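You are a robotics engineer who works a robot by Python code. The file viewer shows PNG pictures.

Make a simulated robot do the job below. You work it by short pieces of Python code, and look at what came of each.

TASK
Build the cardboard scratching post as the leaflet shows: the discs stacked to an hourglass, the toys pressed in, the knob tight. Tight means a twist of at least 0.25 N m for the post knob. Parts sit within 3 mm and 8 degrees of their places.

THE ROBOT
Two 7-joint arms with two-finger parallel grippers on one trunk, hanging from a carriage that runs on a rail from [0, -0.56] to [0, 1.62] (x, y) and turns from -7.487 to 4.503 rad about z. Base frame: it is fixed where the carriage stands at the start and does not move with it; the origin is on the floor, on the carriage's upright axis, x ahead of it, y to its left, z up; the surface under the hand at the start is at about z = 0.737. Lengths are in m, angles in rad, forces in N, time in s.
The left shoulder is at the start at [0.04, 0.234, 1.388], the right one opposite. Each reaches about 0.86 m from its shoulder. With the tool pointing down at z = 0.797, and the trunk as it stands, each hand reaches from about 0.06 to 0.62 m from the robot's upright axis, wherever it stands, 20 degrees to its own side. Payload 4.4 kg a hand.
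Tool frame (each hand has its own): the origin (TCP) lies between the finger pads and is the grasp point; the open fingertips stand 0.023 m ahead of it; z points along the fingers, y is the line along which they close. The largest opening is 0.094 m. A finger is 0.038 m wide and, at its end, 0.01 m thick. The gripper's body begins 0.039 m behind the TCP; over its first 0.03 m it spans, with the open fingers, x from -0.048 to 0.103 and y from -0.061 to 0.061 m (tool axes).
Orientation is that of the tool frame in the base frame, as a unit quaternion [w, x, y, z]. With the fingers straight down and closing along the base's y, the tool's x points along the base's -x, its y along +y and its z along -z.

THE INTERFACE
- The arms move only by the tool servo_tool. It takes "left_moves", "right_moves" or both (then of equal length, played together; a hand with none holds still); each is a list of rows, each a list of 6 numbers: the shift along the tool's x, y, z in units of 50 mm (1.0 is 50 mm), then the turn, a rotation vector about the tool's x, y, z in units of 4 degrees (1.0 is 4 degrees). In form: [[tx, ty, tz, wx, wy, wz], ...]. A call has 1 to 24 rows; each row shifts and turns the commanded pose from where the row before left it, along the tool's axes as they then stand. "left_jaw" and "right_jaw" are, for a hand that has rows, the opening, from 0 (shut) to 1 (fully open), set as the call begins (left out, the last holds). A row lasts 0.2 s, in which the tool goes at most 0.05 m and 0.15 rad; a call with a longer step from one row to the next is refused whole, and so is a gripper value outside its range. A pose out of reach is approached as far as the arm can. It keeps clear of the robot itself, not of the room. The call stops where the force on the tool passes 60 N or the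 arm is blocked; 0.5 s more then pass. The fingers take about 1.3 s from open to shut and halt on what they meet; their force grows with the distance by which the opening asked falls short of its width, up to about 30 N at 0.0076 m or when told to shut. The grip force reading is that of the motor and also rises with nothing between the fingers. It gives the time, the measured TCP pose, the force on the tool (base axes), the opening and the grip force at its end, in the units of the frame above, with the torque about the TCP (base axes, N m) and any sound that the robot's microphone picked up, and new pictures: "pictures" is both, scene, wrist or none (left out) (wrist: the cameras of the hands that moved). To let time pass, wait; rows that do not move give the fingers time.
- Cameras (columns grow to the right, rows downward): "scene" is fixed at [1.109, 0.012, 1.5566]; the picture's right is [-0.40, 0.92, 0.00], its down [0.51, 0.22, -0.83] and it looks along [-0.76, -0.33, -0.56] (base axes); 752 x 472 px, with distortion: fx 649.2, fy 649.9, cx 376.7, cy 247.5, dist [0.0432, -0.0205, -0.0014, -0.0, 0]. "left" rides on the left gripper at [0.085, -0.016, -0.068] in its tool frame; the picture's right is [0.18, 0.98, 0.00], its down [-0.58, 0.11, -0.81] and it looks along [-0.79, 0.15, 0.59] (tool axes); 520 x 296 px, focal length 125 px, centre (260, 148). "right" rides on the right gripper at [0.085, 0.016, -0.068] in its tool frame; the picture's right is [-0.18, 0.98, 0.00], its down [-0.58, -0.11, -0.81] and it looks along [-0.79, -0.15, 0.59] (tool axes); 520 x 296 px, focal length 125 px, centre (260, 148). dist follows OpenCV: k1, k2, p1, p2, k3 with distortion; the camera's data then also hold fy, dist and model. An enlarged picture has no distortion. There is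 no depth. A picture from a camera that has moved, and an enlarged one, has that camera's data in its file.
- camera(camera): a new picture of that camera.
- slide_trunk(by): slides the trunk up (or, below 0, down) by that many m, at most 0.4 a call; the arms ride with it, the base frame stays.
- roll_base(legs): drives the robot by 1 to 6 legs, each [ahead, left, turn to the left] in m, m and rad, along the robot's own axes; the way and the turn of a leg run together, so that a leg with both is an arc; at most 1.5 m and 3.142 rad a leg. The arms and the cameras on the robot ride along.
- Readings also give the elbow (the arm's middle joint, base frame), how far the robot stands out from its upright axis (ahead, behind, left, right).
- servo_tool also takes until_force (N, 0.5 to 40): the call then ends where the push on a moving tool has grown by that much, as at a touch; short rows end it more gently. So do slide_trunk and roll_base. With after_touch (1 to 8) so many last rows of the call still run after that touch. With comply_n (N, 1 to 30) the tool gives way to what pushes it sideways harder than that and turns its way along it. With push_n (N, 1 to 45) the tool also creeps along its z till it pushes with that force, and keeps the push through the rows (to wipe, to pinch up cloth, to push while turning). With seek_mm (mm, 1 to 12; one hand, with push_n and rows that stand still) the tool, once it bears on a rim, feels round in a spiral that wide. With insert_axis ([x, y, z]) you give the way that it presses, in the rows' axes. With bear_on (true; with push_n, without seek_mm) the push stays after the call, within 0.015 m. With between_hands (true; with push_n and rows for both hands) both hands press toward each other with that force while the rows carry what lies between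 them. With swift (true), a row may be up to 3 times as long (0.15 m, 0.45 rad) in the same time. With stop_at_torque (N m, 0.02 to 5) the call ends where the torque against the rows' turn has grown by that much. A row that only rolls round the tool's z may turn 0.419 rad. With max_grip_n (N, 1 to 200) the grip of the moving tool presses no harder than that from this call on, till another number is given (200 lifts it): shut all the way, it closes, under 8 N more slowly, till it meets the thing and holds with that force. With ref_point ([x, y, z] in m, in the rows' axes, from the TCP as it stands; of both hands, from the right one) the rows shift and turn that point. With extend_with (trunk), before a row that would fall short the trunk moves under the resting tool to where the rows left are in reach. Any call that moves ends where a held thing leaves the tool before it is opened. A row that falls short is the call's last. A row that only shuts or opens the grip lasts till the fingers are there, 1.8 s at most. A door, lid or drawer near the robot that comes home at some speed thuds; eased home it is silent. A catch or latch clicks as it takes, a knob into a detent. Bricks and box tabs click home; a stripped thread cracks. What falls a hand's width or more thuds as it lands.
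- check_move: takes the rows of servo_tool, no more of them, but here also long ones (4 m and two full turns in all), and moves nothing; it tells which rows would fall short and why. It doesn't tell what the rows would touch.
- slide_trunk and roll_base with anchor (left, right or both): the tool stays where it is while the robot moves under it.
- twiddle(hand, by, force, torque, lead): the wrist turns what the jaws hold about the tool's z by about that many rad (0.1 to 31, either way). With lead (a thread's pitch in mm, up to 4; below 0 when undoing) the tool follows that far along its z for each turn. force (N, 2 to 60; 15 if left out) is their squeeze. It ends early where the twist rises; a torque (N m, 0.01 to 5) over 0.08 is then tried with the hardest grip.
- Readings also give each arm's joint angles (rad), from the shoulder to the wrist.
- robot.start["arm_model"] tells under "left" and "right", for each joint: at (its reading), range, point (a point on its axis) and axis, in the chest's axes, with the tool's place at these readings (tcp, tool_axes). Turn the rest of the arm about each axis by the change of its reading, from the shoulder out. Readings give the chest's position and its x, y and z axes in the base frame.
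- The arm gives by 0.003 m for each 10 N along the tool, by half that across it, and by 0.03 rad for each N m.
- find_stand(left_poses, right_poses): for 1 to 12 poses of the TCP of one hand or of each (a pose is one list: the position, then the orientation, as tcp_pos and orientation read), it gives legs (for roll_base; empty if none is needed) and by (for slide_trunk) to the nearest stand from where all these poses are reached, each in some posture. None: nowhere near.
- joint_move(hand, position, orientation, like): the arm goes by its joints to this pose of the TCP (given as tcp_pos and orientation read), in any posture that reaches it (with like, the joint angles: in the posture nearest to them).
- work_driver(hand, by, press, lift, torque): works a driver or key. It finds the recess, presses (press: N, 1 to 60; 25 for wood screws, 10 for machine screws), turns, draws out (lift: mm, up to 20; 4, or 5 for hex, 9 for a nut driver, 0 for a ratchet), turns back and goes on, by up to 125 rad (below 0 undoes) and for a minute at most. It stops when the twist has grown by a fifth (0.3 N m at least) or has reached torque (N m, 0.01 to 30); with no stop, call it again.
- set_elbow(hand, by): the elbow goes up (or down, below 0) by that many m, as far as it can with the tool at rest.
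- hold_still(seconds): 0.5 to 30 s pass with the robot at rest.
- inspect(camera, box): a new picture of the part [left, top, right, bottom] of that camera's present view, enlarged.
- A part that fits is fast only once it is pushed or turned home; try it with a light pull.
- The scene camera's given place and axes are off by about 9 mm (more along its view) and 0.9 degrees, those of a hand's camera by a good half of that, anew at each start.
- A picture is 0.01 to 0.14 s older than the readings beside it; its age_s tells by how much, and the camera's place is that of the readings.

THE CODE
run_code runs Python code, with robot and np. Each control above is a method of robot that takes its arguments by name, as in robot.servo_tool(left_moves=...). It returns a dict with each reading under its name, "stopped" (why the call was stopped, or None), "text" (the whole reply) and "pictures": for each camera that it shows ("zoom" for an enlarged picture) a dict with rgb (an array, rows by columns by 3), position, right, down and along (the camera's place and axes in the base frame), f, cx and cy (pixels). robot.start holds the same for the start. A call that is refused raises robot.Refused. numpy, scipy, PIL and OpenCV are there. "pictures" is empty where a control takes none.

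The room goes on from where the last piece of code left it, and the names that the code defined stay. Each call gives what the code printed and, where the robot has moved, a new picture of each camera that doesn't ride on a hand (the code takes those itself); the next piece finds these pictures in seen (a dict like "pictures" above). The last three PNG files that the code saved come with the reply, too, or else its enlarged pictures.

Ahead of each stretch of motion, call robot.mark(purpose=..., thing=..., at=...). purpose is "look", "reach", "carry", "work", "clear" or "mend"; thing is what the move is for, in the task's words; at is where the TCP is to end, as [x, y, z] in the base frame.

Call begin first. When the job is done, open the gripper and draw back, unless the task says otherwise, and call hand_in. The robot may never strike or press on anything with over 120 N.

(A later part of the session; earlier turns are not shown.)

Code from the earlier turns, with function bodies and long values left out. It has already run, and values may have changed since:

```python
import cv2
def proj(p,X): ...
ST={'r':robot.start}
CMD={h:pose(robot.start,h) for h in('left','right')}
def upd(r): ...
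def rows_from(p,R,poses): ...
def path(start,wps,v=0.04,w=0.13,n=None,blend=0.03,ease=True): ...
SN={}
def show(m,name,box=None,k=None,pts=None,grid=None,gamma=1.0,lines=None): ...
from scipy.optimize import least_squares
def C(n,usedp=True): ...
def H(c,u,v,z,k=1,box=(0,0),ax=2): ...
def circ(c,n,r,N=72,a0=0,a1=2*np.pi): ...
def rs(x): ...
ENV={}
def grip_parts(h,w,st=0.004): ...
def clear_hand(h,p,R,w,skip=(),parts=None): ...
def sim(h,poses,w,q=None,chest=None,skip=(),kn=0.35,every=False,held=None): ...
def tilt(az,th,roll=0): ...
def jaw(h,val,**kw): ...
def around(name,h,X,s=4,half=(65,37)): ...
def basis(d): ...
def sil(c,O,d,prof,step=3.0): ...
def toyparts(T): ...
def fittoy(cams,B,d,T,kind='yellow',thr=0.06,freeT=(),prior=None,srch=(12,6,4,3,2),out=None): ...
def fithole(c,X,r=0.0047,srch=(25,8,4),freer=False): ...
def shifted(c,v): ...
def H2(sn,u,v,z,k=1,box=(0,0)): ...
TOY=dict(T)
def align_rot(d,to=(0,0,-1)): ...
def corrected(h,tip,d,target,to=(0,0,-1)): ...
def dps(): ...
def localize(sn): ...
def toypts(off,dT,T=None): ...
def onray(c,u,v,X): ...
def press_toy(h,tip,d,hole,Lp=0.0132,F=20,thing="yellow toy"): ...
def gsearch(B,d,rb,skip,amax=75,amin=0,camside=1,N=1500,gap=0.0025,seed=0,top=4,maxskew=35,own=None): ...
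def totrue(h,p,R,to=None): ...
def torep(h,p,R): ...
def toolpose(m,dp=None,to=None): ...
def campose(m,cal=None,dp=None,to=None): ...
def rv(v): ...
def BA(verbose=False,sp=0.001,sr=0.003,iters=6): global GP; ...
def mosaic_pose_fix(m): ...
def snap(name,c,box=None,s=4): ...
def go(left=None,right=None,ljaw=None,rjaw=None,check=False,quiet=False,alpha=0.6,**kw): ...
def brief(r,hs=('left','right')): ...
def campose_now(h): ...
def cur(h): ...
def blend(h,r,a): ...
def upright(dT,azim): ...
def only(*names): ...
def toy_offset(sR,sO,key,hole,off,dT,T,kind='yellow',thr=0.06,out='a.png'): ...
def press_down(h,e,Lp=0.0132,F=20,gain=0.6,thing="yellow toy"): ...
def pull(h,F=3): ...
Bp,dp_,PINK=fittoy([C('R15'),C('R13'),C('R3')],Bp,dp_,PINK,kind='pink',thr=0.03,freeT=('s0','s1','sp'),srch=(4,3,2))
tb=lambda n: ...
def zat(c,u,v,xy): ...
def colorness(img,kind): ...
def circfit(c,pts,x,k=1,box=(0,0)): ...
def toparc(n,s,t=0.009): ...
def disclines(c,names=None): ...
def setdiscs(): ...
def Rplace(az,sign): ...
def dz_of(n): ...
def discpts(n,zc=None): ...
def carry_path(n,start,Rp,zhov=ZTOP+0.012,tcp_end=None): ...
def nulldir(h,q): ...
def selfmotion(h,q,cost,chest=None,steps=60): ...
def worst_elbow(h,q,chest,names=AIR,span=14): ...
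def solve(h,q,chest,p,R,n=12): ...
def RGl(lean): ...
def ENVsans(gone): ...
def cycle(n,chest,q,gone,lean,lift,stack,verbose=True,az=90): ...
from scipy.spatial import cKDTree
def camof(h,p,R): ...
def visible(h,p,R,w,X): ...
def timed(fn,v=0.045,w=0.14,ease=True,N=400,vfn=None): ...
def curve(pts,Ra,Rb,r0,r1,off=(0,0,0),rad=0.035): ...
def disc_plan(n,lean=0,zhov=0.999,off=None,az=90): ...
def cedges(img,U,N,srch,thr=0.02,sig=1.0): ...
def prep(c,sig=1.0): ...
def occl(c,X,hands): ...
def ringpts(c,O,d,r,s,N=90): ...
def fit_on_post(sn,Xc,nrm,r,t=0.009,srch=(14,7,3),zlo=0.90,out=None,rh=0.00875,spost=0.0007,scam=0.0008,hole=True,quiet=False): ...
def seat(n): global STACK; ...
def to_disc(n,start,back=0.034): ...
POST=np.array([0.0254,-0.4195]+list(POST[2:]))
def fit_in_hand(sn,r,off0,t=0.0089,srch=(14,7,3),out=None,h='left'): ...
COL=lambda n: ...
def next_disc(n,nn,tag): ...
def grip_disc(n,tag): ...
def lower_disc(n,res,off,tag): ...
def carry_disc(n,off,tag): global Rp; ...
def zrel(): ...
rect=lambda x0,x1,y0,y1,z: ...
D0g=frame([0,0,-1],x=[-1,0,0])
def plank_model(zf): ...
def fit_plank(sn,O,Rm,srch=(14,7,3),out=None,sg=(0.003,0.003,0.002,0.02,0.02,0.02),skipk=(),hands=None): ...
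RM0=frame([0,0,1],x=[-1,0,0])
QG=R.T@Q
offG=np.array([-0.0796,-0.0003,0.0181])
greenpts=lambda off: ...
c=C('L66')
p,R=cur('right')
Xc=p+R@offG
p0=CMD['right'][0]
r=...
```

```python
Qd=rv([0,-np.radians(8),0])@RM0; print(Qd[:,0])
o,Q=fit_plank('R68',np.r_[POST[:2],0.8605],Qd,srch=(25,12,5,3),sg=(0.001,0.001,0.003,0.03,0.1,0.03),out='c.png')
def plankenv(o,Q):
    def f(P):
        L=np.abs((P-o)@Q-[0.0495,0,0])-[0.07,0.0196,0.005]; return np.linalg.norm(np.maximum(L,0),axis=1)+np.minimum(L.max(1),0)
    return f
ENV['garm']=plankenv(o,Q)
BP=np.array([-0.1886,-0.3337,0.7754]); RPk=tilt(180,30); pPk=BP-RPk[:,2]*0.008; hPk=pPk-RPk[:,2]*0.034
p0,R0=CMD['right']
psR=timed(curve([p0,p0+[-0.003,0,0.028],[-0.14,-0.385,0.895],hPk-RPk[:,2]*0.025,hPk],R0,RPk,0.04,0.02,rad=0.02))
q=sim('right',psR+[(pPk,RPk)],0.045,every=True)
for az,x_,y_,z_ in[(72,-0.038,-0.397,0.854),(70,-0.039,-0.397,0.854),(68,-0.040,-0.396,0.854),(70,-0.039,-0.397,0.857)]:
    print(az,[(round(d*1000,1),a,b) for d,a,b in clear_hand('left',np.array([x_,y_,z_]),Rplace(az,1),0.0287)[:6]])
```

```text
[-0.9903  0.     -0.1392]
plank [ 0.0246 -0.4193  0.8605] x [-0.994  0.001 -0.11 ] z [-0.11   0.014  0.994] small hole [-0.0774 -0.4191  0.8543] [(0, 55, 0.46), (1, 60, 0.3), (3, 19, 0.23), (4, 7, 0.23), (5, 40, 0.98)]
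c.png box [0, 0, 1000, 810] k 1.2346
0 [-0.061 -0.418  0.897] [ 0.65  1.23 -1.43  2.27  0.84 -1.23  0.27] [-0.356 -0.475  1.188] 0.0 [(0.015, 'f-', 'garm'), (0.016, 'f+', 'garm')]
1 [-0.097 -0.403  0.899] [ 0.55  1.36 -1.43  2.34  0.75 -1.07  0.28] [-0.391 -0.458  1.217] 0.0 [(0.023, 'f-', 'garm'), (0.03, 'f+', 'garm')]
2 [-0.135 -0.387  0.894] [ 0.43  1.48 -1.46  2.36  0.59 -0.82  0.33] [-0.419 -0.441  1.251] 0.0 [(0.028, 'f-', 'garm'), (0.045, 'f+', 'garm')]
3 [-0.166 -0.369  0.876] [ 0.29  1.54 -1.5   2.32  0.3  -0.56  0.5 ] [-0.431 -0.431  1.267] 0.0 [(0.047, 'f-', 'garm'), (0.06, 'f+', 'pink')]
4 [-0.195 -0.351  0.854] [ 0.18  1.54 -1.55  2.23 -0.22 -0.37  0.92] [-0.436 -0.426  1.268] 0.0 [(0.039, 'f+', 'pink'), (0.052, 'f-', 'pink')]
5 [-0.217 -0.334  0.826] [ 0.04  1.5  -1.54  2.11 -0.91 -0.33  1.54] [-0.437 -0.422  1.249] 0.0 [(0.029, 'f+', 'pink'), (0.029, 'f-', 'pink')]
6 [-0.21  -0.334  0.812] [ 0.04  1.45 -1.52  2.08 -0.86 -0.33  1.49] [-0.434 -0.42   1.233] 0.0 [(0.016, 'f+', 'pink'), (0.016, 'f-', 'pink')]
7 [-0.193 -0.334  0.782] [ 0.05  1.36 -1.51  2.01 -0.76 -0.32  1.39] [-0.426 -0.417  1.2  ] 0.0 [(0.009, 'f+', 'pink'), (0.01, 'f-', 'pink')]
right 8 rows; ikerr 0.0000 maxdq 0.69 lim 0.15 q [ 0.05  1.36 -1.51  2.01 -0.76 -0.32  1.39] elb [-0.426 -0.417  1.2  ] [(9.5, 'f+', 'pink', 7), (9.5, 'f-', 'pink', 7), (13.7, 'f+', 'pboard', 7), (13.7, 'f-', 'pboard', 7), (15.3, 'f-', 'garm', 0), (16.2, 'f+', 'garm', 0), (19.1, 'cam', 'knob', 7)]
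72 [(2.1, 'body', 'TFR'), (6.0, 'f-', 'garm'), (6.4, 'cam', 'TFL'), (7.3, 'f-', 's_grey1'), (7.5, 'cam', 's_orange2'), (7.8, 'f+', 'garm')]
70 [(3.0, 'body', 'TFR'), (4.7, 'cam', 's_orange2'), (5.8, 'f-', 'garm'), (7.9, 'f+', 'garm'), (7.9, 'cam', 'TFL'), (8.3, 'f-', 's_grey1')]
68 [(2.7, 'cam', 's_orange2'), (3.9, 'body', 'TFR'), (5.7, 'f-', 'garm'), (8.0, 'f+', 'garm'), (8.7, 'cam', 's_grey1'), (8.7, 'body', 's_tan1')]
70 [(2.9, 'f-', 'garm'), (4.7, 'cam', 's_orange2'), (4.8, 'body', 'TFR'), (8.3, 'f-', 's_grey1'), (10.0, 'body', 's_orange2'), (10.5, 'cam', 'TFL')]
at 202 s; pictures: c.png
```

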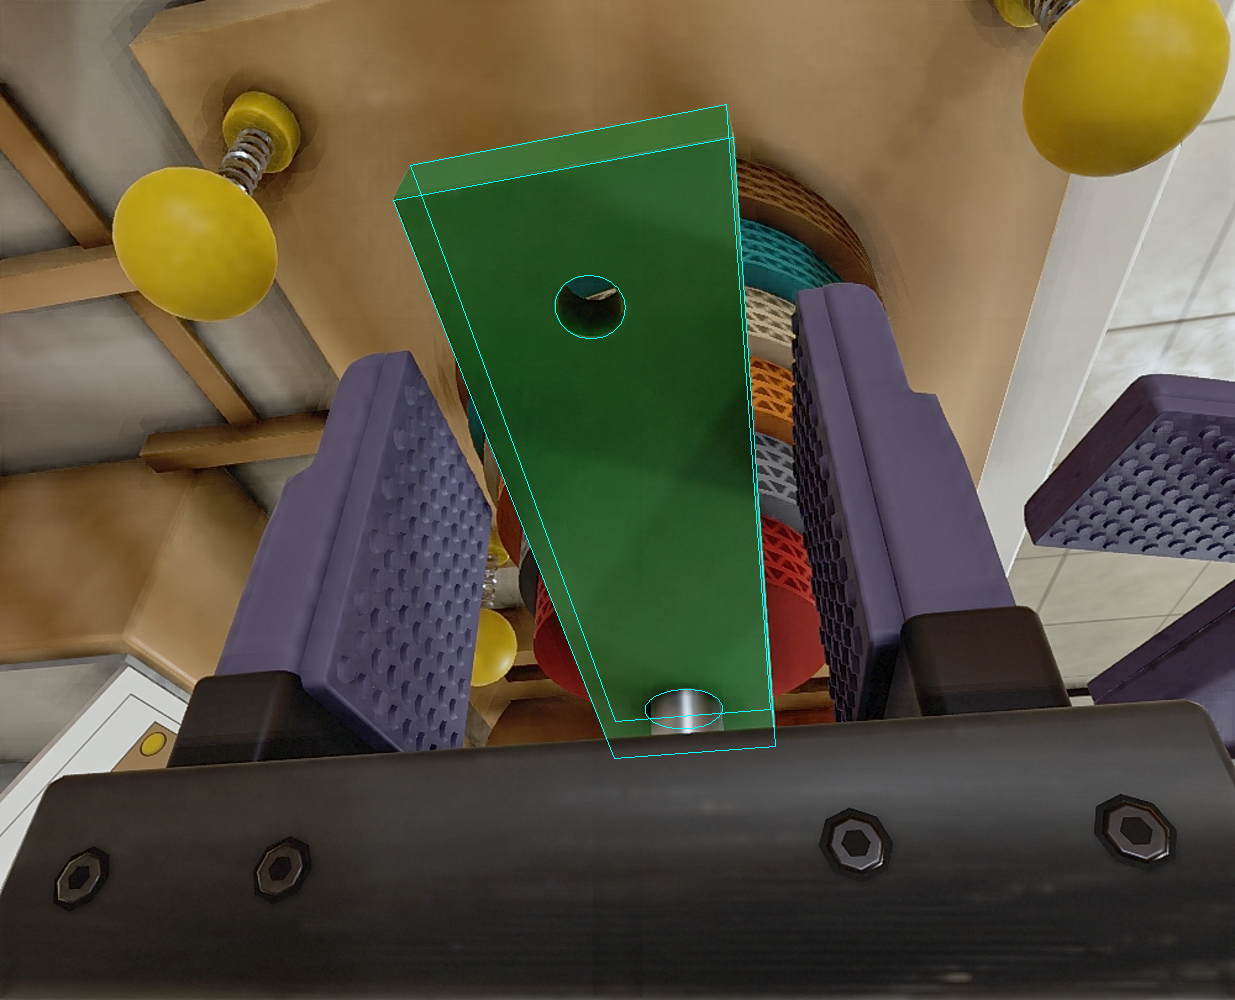

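```python
for az,th in[(180,12),(195,12),(200,15),(180,6)]:
    RPk=tilt(az,th); pPk=BP-RPk[:,2]*0.006; hPk=pPk-RPk[:,2]*0.036
    psR=timed(curve([p0,p0+[-0.003,0,0.028],[-0.135,-0.385,0.89],hPk-RPk[:,2]*0.025,hPk],R0,RPk,0.04,0.02,rad=0.02))
    q=sim('right',psR+[(pPk,RPk)],0.045)
RPk=tilt(190,10); pPk=BP-RPk[:,2]*0.006; hPk=pPk-RPk[:,2]*0.036
psR=timed(curve([p0,p0+[-0.003,0,0.028],[-0.135,-0.385,0.89],hPk-RPk[:,2]*0.025,hPk],R0,RPk,0.04,0.02,rad=0.02))
RS=Rplace(70,1); pS=np.array([-0.039,-0.397,0.8555])
pl0=CMD['left'][0]
psL=[CMD['left']]*3+timed(curve([pl0,pS-RS[:,2]*0.04,pS],CMD['left'][1],RS,0,0.04,rad=0.02),v=0.026)
sim('left',psL,0.0287); print(len(psL),len(psR))
def handgap(pl,Rl,wl,pr,Rr,wr):
    A=np.vstack(list(grip_parts('left',wl).values()))@Rl.T+pl; B=np.vstack(list(grip_parts('right',wr).values()))@Rr.T+pr
    return cKDTree(A).query(B)[0].min()
N=max(len(psL),len(psR)); psL+=[psL[-1]]*(N-len(psL)); psR+=[psR[-1]]*(N-len(psR))
print([round(handgap(*a,0.0287,*b,0.052)*1000) for a,b in zip(psL,psR)])
pPress=np.array([-0.0766,-0.4196,0.8613+0.0357])-RPk[:,2]*0.006
print('press gap',handgap(pS,RS,0.010,pPress,RPk,0.026))
rr=robot.check_move(left_moves=rows_from(*CMD['left'],psL+[psL[-1]]*4),right_moves=rows_from(*CMD['right'],psR+[(pPk,RPk),(pPk+[0,0,0.14],RPk),(pPress+[0,0,0.03],RPk),(pPress,RPk)])); print(rr['text'])
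```

```text
right 8 rows; ikerr 0.0000 maxdq 0.19 lim 0.16 q [ 0.14  1.33 -1.51  2.1   0.12 -0.62  0.61] elb [-0.415 -0.423  1.189] [(9.6, 'f+', 'pink', 7), (9.6, 'f-', 'pink', 7), (14.3, 'f-', 'garm', 0), (15.0, 'f+', 'garm', 0), (15.6, 'f+', 'pboard', 7), (15.6, 'f-', 'pboard', 7), (28.9, 'box', 'post', 0)]
right 7 rows; ikerr 0.0000 maxdq 0.19 lim 0.16 q [ 0.19  1.33 -1.54  2.09  0.23 -0.58  0.26] elb [-0.413 -0.427  1.191] [(9.6, 'f+', 'pink', 6), (9.6, 'f-', 'pink', 6), (15.6, 'f+', 'pboard', 6), (15.6, 'f-', 'pboard', 6), (16.2, 'f-', 'garm', 0), (17.4, 'f+', 'garm', 0), (32.1, 'body', 'pink', 6)]
right 7 rows; ikerr 0.0000 maxdq 0.21 lim 0.17 q [ 0.19  1.34 -1.55  2.07  0.26 -0.49  0.15] elb [-0.414 -0.428  1.195] [(9.6, 'f+', 'pink', 6), (9.6, 'f-', 'pink', 6), (14.9, 'f+', 'pboard', 6), (14.9, 'f-', 'pboard', 6), (16.3, 'f-', 'garm', 0), (17.5, 'f+', 'garm', 0), (32.1, 'body', 'pink', 6)]
right 7 rows; ikerr 0.0000 maxdq 0.18 lim 0.16 q [ 0.18  1.3  -1.52  2.12  0.24 -0.75  0.52] elb [-0.409 -0.426  1.181] [(9.6, 'f+', 'pink', 6), (9.6, 'f-', 'pink', 6), (16.0, 'f-', 'garm', 0), (17.2, 'f+', 'garm', 0), (17.3, 'f+', 'pboard', 6), (17.3, 'f-', 'pboard', 6), (32.1, 'box', 'post', 0)]
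left 8 rows; ikerr 0.0000 maxdq 0.08 lim 0.29 q [ 0.45 -0.12 -1.75  1.22 -1.5  -0.63  0.5 ] elb [ 0.25  -0.049  0.974] [(3.9, 'body', 'TFR', 7), (4.4, 'f-', 'garm', 7), (4.7, 'cam', 's_orange2', 7), (6.2, 'cam', 'TFL', 6), (8.2, 'f-', 's_grey1', 6), (9.4, 'f+', 'garm', 6), (10.0, 'body', 's_orange2', 7)]
8 6
[44, 55, 79, 93, 109, 97, 87, 83]
press gap 0.010265913340220876
every row is in reach
at 202 s; pictures: scene
```

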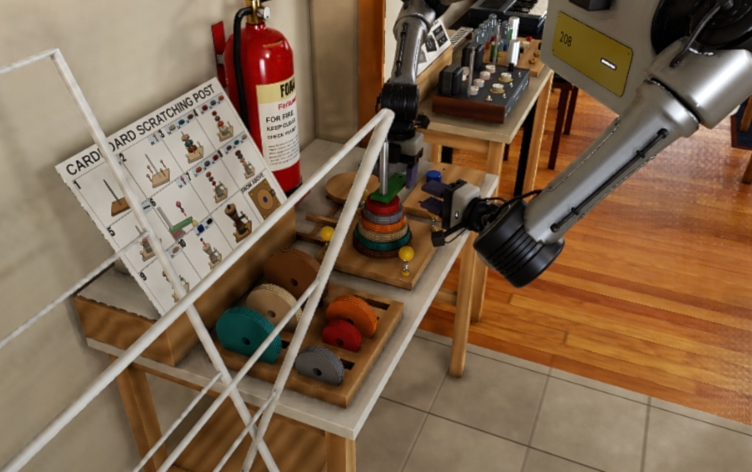

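```python
robot.mark(purpose='reach',thing='pink toy and green arm',at=[float(a) for a in pPk])
r=go(left=psL,right=psR,rjaw=0.50)
snap('L69','left',[160,40,380,222],s=4); show('L69','a.png',gamma=0.7)
around('R69','right',BP+[0,0,-0.01],s=5,half=(70,60))
B,d,_=fittoy([C('R69')],BP,[0,0,-1],PINK,kind='pink2',thr=0.004,prior=lambda B,d:[(B[2]-0.7754)*2000,d[0]*100,d[1]*100],out='b.png')
```

```text
left err mm [ 0.8 -0.4 -2.4] deg [-0.13 -0.06  0.27]
right err mm [-1.2  0.3  0.3] deg [ 0.1   0.25 -0.01]
t 203.7 stopped: None
  left [-0.0381 -0.3971  0.8534] z [-0.338 -0.941  0.003] y [-0.     0.003  1.   ] F [-0.1, 0.4, 0.6] M [-0.01, 0.01, 0.0] w 0.0285 g 0.1 elb [0.2639, -0.1036, 1.0163] q [0.661, -0.19, -2.065, 1.208, -1.23, -0.878, 0.585]
  right [-0.1967 -0.3344  0.8164] z [ 0.166  0.032 -0.986] y [-0.174  0.985  0.003] F [-0.2, -0.4, -0.1] M [0.0, 0.01, 0.04] w 0.0469 g 0.2 elb [-0.4188, -0.4326, 1.2253] q [0.281, 1.412, -1.627, 2.204, 0.23, -0.654, 0.372]
a.png box [0, 0, 880, 728] k 1.3736
B [-0.1857 -0.3349  0.7719] d [-0.0281 -0.0075 -0.9996] tip [-0.1869 -0.3352  0.7267] n [114, 85, 23] med 0.31 {}
tmp.png box [227, 115, 465, 450] k 2.3849
at 204 s; pictures: scene, a.png, b.png
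```

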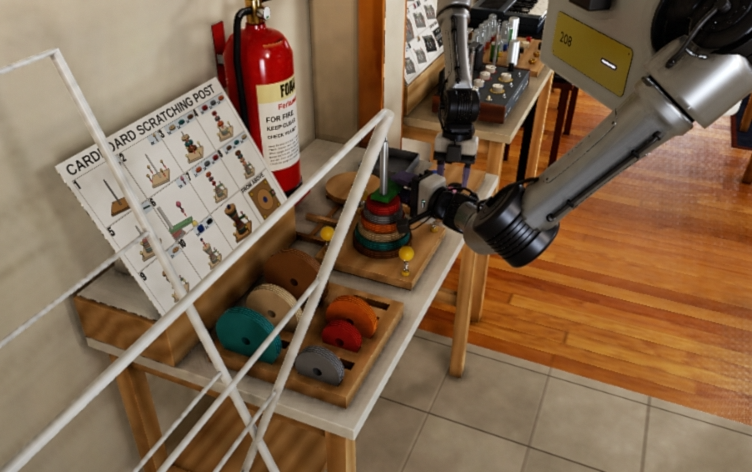

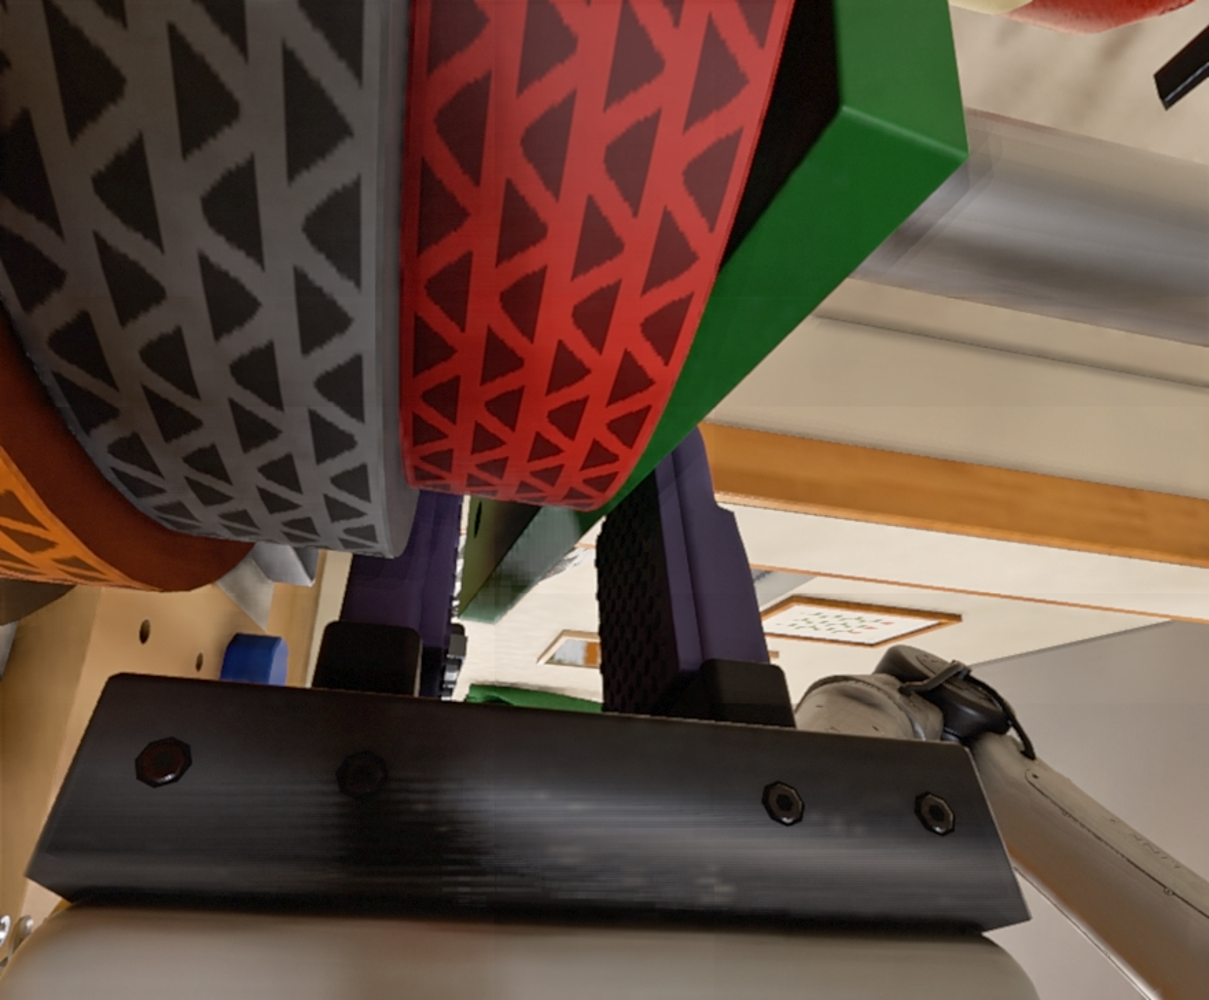

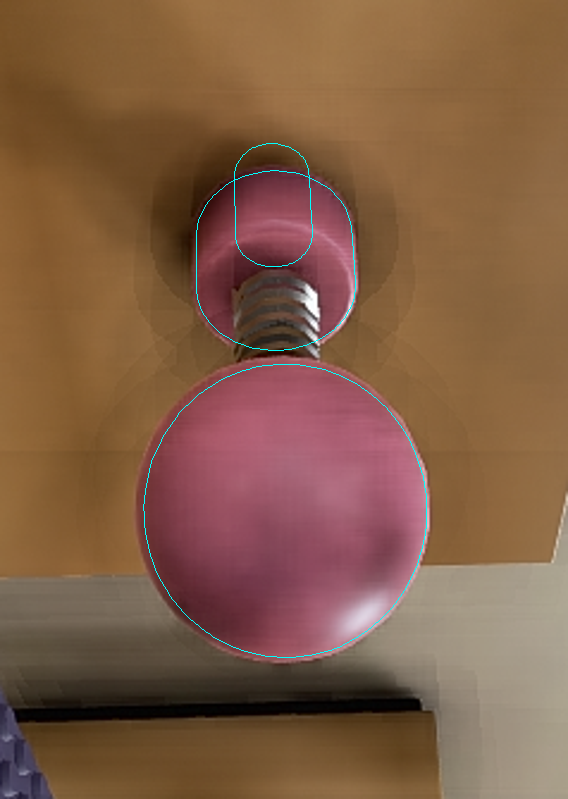

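```python
c=C('R69'); Bm=H(c,283,510,0.7754,2.3849,(227,115)); print(Bm)
BP2=0.5*(Bm+BP); BP2[1]=0.7*Bm[1]+0.3*BP[1]; pPk=BP2-RPk[:,2]*0.006
blend('left',ST['r'],0.5); pS=np.array([-0.0388,-0.397,0.8566])
r=go(left=[(pS,RS)]*2,right=path(CMD['right'],[(pPk,RPk)],n=2,ease=False))
r=upd(robot.servo_tool(left_moves=[[0]*6],right_moves=[[0]*6],left_jaw=0.0,right_jaw=0.0,max_grip_n=200)); brief(r); print([l for l in r['text'].split('\n') if 'heard' in l or 'mean' in l])
snap('L70','left',[160,40,380,222],s=4); show('L70','a.png',gamma=0.7)
snap('R70','right',[190,60,330,200],s=5); show('R70','b.png',gamma=0.7)
```

```text
[-0.1903 -0.3351  0.7754]
left err mm [-0.3 -0.6  1. ] deg [-0.15 -0.02 -0.34]
right err mm [ 1.6 -1.2  0.8] deg [ 0.17  0.29 -0.05]
t 204.6 stopped: None
  left [-0.039  -0.3973  0.8589] z [-0.348 -0.937  0.001] y [-0.001  0.002  1.   ] F [0.7, -1.0, 0.5] M [-0.01, -0.01, 0.03] w 0.0285 g 0.0 elb [0.2674, -0.1072, 1.0172] q [0.67, -0.185, -2.061, 1.227, -1.222, -0.871, 0.574]
  right [-0.1894 -0.3357  0.7818] z [ 0.166  0.032 -0.986] y [-0.174  0.985  0.003] F [-0.5, -0.6, -0.8] M [-0.02, -0.02, 0.05] w 0.0469 g 0.1 elb [-0.4098, -0.4308, 1.1909] q [0.269, 1.323, -1.621, 2.098, 0.223, -0.635, 0.377]
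t 205.7 stopped: None
  left [-0.0391 -0.3974  0.8589] z [-0.347 -0.938 -0.002] y [ 0.003 -0.003  1.   ] F [-0.5, -0.6, 0.4] M [0.02, -0.01, 0.0] w 0.0096 g 30.1 elb [0.2674, -0.1072, 1.0172] q [0.67, -0.183, -2.058, 1.23, -1.213, -0.866, 0.571]
  right [-0.1895 -0.3357  0.7818] z [ 0.166  0.032 -0.986] y [-0.174  0.985  0.003] F [-0.7, 0.2, -0.2] M [-0.01, 0.02, -0.04] w 0.0246 g 29.6 elb [-0.4098, -0.4308, 1.1909] q [0.267, 1.325, -1.621, 2.098, 0.223, -0.635, 0.377]
['left_mean force: [-0.05, -0.08, 0.05]', 'right_mean force: [-0.11, -0.16, -0.18]']
a.png box [0, 0, 880, 728] k 1.3736
b.png box [0, 0, 700, 700] k 1.4286
at 206 s; pictures: scene, a.png, b.png
```

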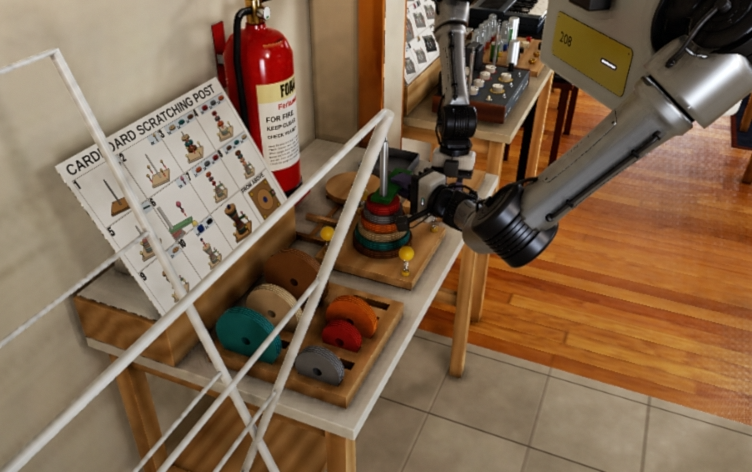

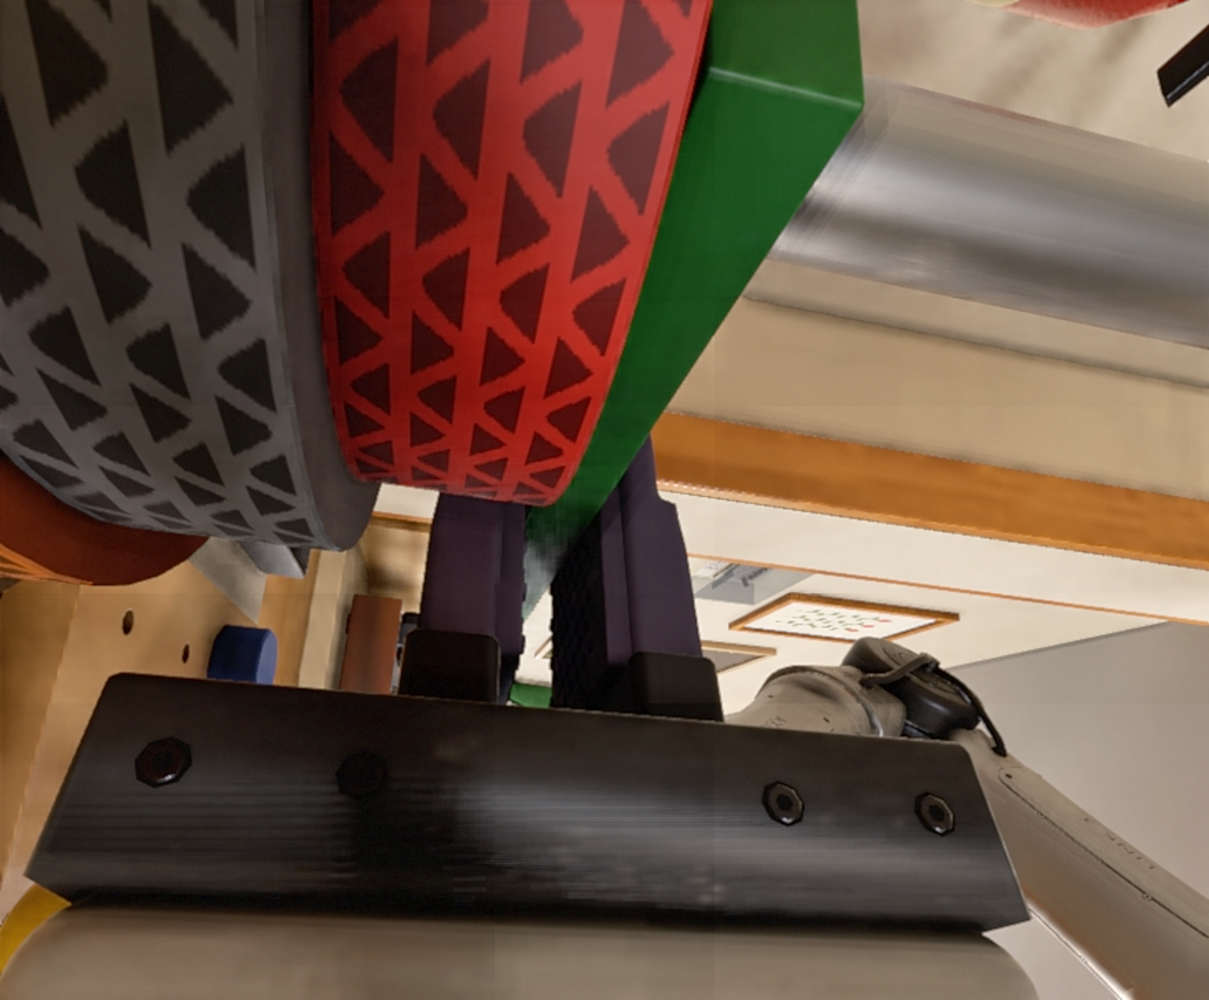

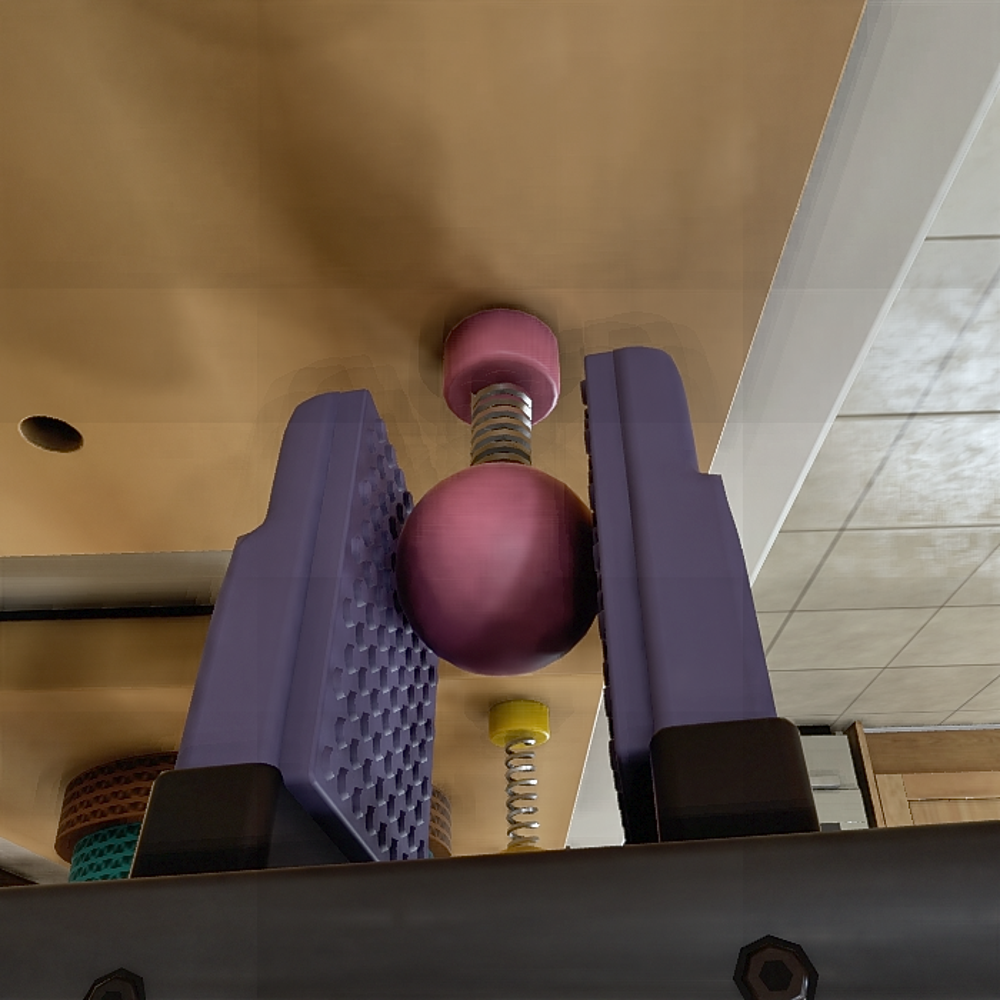

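```python
def fit_toy2(sn,B,d,T,parts=(0,1,2),srch=(12,6,3),out=None,sg=(0.002,0.0005,0.002,0.05,0.03),h='right',extra=()):
    c=C(sn); im=prep(c); p,R=toolpose(SN[sn]); hands=[(h,p,R,ST['r'][h+'_gripper_width']+0.003)]; x=np.zeros(5); sg=np.array(sg)
    mod=lambda x:(B+R@x[:3],rv(R@[x[4],x[3],0])@d)
    for sr in srch:
        b,dd=mod(x); Bf=np.stack(basis(dd)); Ls=[];Ns=[];Es=[];Ks=[]; hull={}
        for k,prof in enumerate(toyparts(T)):
            L,N=sil(c,b,dd,prof,step=2); U=proj(c,b+L@Bf); hull[k]=U.astype(np.float32)
            if k not in parts: continue
            E,ok=cedges(im,U,N,sr,0.01)
            if k==0: ok&=np.abs((L@Bf)@R[:,1])<T['rb']*0.85
            if k>0: ok&=np.array([cv2.pointPolygonTest(hull[k-1],(float(u),float(v)),True)<-2 for u,v in U])
            if k<2:
                S=proj(c,np.array([b,b+dd*T['s0']])); t=(S[1]-S[0])/np.linalg.norm(S[1]-S[0]); lat=np.abs((U-S[0])@[t[1],-t[0]]); al=(U-S[k])@t
                ok&=~((lat<c['f']*0.0052/np.linalg.norm(b-c['position']))&((al>0) if k==0 else (al<0)))
            Ls.append(L[ok]);Ns.append(N[ok]);Es.append(E[ok]);Ks.append(np.full(ok.sum(),k))
        L,N,E,K=map(np.concatenate,(Ls,Ns,Es,Ks)); w0=np.array([min(1,np.sqrt(25/(K==k).sum())) for k in K])
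        def raw(x): b,dd=mod(x); return ((proj(c,b+L@(Bf@align_rot(Bf[0],dd).T))-E)*N).sum(1)
        for it in range(6):
            W=w0/np.sqrt(1+(raw(x)/max(1,sr/4))**2) if it else w0/3
            x=least_squares(lambda x:np.r_[W*raw(x),x/sg],x,x_scale=sg,max_nfev=5).x
    b,dd=mod(x); print('ball',b.round(4),'d',dd.round(3),'tip',(b+dd*T['sp']).round(4),'in hand',(R.T@(b-p)).round(4),[(int(k),int((K==k).sum()),float(np.median(np.abs(raw(x)[K==k])).round(2))) for k in np.unique(K)])
    if out:
        Us=[proj(c,b+sil(c,b,dd,pr)[0]@np.stack(basis(dd))) for pr in toyparts(T)]; A_=np.vstack(Us); lo=np.maximum(A_.min(0)-90,0); hi=np.minimum(A_.max(0)+90,c['rgb'].shape[1::-1])
        show(sn,out,[*lo,*hi],lines=[np.vstack([u,u[:1]]) for u in Us]+list(extra),gamma=0.7)
    return b,dd
p,R=toolpose(SN['R70'])
b,dd=fit_toy2('R70',p+R@[0,0,0.006],np.array([0,0,-1.]),PINK,parts=(0,1),out='a.png',sg=(0.002,0.0005,0.002,0.03,0.03))
offP=R.T@(b-p); dP=R.T@dd
ENV['garm']=plankenv(np.r_[POST[:2],0.857],RM0); ENV.pop('pink',None)
HS=np.array([POST[0]-0.102,POST[1],0.862])
p0,R0=CMD['right']; tipT=offP+dP*PINK['sp']; t0=p0+R0@tipT
Rpr=align_rot(R0@dP)@R0
psR=timed(curve([t0,t0+[0,0,0.04],[-0.135,-0.395,0.875],HS+[-0.008,0,0.026],HS+[0,0,0.005]],R0,Rpr,0.03,0.03,tipT,rad=0.02),v=0.04)
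sim('right',psR,0.0246,held=toypts(offP,dP,PINK))
print([round(handgap(*CMD['left'],0.0096,*b_,0.0246)*1000) for b_ in psR])
```

```text
ball [-0.1883 -0.3364  0.7752] d [ 0.     0.033 -0.999] tip [-0.1882 -0.3349  0.73  ] in hand [ 0.001  -0.0001  0.0071] [(0, 124, 0.2), (1, 113, 0.26)]
a.png box [186, 108, 514, 563] k 2.1978
right 8 rows; ikerr 0.0000 maxdq 0.13 lim 0.10 q [ 0.48  1.37 -1.27  2.34  0.82 -1.02  0.04] elb [-0.396 -0.455  1.221] [(5.0, 'held', 'garm', 7), (11.0, 'held', 'pboard', 0), (31.0, 'f+', 'garm', 7), (31.4, 'held', 'table', 0), (32.0, 'f-', 'garm', 7), (37.5, 'f-', 'pboard', 0), (37.6, 'f+', 'pboard', 0)]
[77, 71, 70, 66, 55, 48, 38, 24]
at 206 s; pictures: a.png
```

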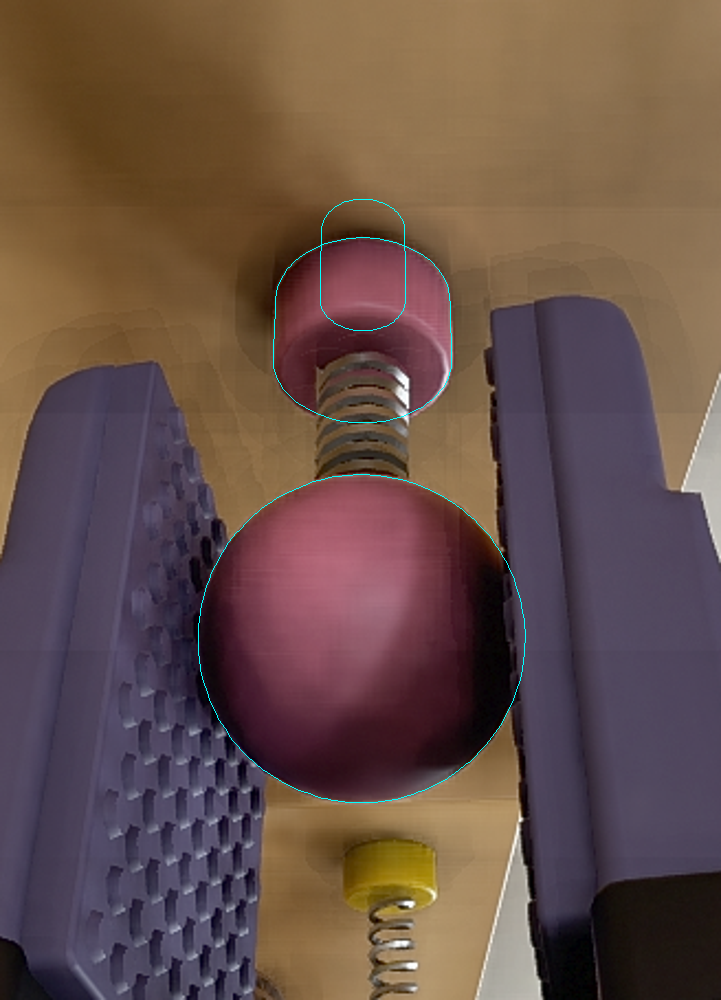

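```python
rr=robot.check_move(right_moves=rows_from(*CMD['right'],psR)); print(rr['text'])
if 'every row is in reach' in rr['text']:
    robot.mark(purpose='carry',thing='pink toy',at=[float(a) for a in psR[-1][0]-[0,0,0.0145]])
    r=go(right=psR)
    snap('R71','right',[190,50,340,210],s=6); c=C('R71'); p,R=toolpose(SN['R71'])
    b,dd=fit_toy2('R71',p+R@offP,R@dP,PINK,out='a.png',extra=[proj(c,circ(HS,[0,0,1],0.0045))])
    o,Q=fit_plank('R71',np.r_[POST[:2],0.857],RM0,srch=(20,10,5,3),sg=(0.002,0.002,0.001,0.01,0.01,0.02),out='b.png',skipk=(4,5))
```

```text
every row is in reach
right err mm [-1.2  0.2 -0.6] deg [-0.03 -0.02 -0.08]
t 207.8 stopped: None
  right [-0.0774 -0.4187  0.9189] z [ 0.167  0.    -0.986] y [-0.173  0.984 -0.029] F [-0.8, -0.2, 0.1] M [0.05, -0.01, -0.02] w 0.024 g 29.4 elb [-0.3921, -0.4585, 1.2309] q [0.635, 1.377, -1.443, 2.334, 0.805, -0.991, 0.073]
ball [-0.0792 -0.42    0.9118] d [ 0.034 -0.001 -0.999] tip [-0.0776 -0.42    0.8666] in hand [ 0.0016 -0.0001  0.0067] [(0, 131, 0.6), (1, 105, 0.91), (2, 62, 0.25)]
a.png box [239, 213, 599, 718] k 1.9802
plank [ 0.0242 -0.4208  0.8642] x [-0.999  0.002 -0.05 ] z [-0.05  -0.006  0.999] small hole [-0.0779 -0.4206  0.864 ] [(0, 8, 0.23), (1, 12, 0.61), (2, 8, 1.49), (3, 19, 0.11)]
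b.png box [0, 0, 900, 960] k 1.0417
at 208 s; pictures: scene, a.png, b.png
```

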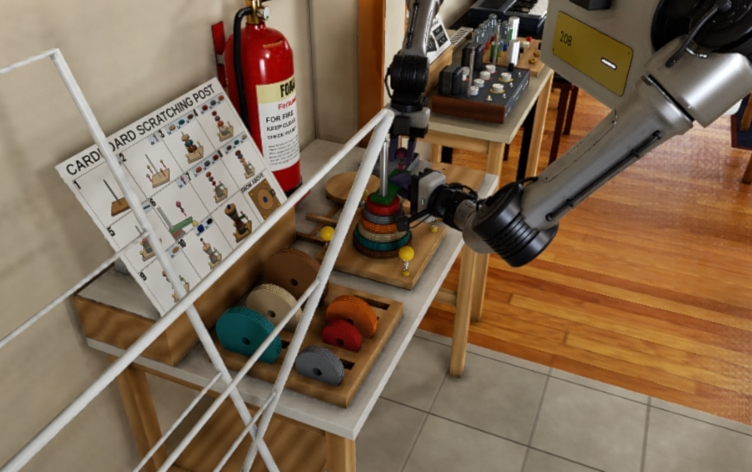

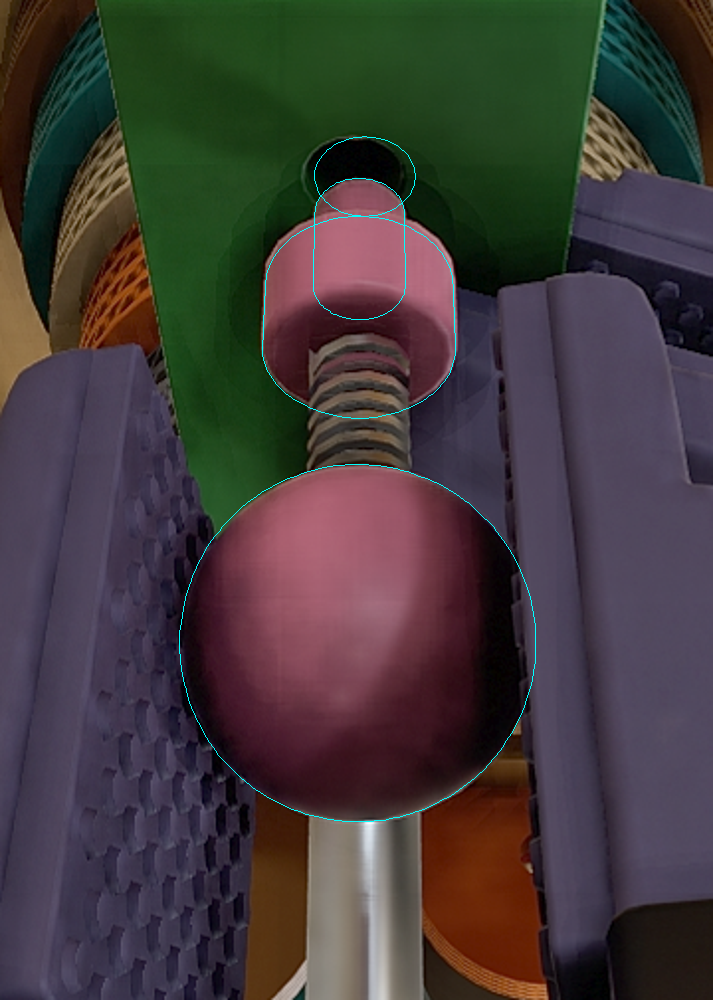

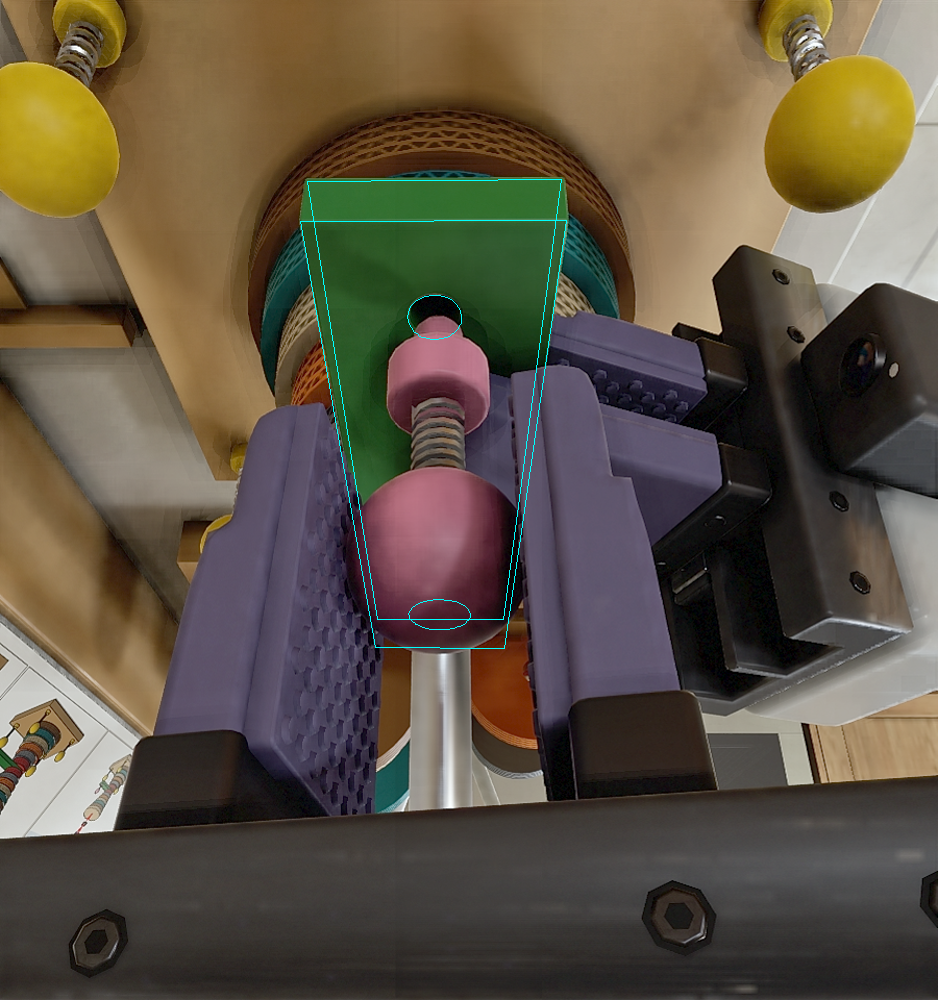

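```python
r=press_down('right',np.array([-0.0010,0.0004,0.004]),Lp=0.0095,F=20,gain=0.9,thing='pink toy')
brief(r,['left'])
snap('R72','right',[190,50,340,210],s=6); show('R72','a.png',gamma=0.7)
```

```text
right err mm [-0.4  0.5  5.9] deg [-0.13 -0.3   0.03]
t 209.9 stopped: None
  right [-0.0773 -0.4198  0.9015] z [ 0.171 -0.001 -0.985] y [-0.173  0.984 -0.031] F [-0.7, -1.1, 14.3] M [0.03, -0.09, -0.02] w 0.0243 g 30.0 elb [-0.3862, -0.4637, 1.22] q [0.607, 1.351, -1.452, 2.295, 0.77, -0.962, 0.079]
['heard: snap']
sank [-0.4827 -0.1004 17.6129]
t 209.9 stopped: None
  left [-0.0396 -0.3974  0.8556] z [-0.348 -0.937 -0.015] y [-0.017 -0.01   1.   ] F [-0.2, 3.1, -2.3] M [0.06, -0.6, -0.03] w 0.0097 g 29.4 elb [0.268, -0.1074, 1.0157] q [0.668, -0.185, -2.063, 1.225, -1.208, -0.862, 0.553]
a.png box [0, 0, 900, 960] k 1.0417
at 210 s; pictures: scene, a.png
```

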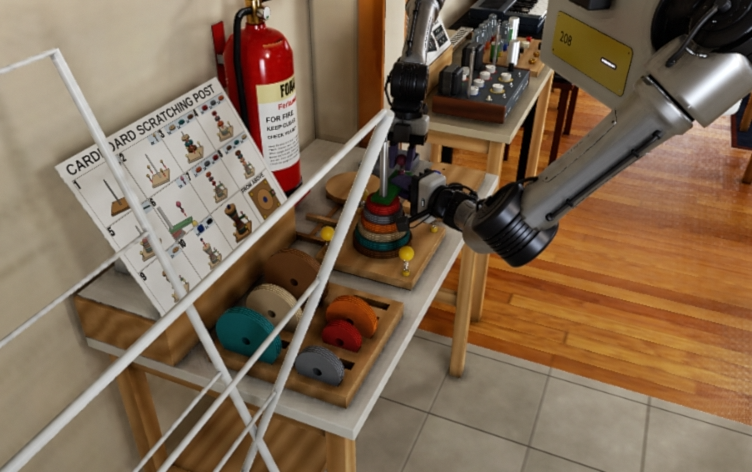

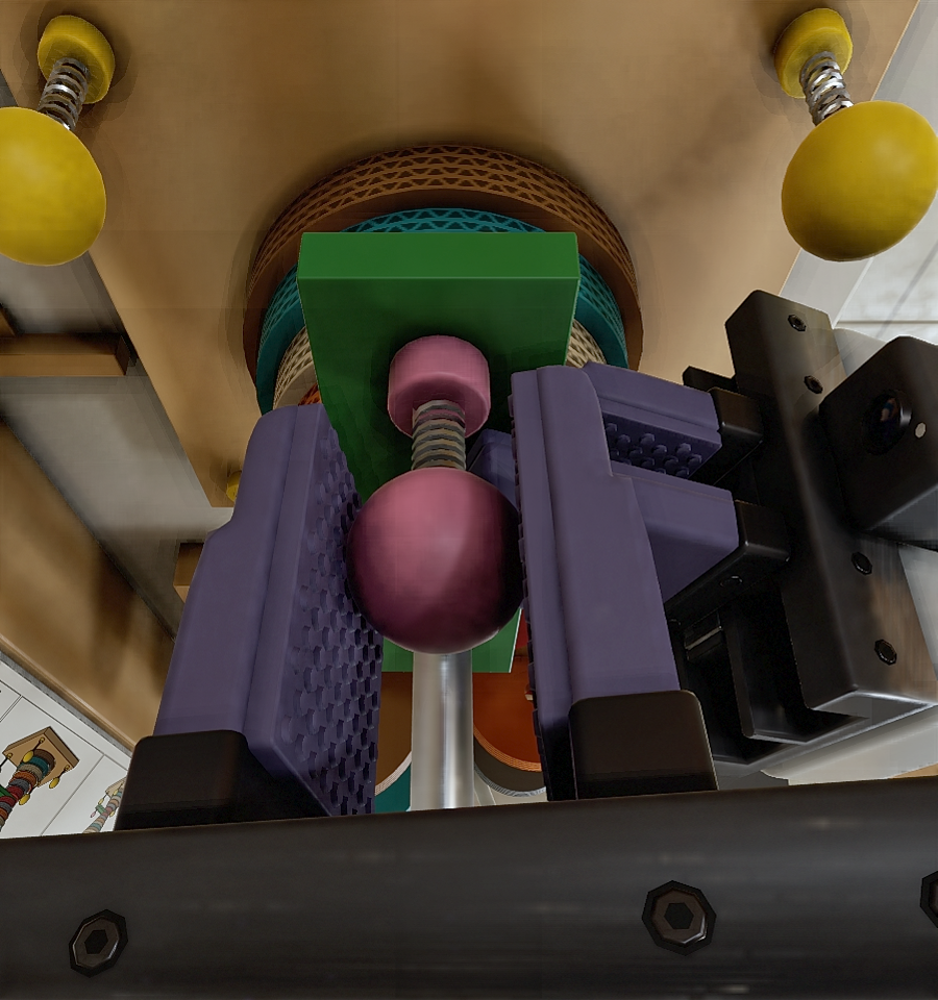

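```python
p0=CMD['right'][0].copy(); p0[2]=0.8956; CMD['right']=(p0,CMD['right'][1]); Rr_=CMD['right'][1]
r=go(right=[(np.r_[p0[:2],z],Rr_) for z in(0.901,0.905,0.9078)],alpha=0.0)
brief(r,['left'])
snap('R73','right',[190,50,340,210],s=6); show('R73','a.png',gamma=0.7)
```

```text
right err mm [-0.2  1.  -1.3] deg [-0.11  0.27 -0.05]
t 210.7 stopped: None
  right [-0.0769 -0.4194  0.9066] z [ 0.161 -0.    -0.987] y [-0.171  0.985 -0.028] F [1.0, -3.5, -2.0] M [-0.02, 0.12, -0.07] w 0.024 g 29.8 elb [-0.3905, -0.4631, 1.2206] q [0.616, 1.356, -1.447, 2.307, 0.782, -0.983, 0.079]
t 210.7 stopped: None
  left [-0.0381 -0.3982  0.8592] z [-0.35  -0.937  0.003] y [0.004 0.002 1.   ] F [-1.1, 1.4, 1.2] M [-0.14, -0.04, -0.06] w 0.0097 g 29.8 elb [0.2706, -0.1033, 1.0137] q [0.67, -0.185, -2.061, 1.229, -1.223, -0.871, 0.576]
a.png box [0, 0, 900, 960] k 1.0417
at 211 s; pictures: scene, a.png
```

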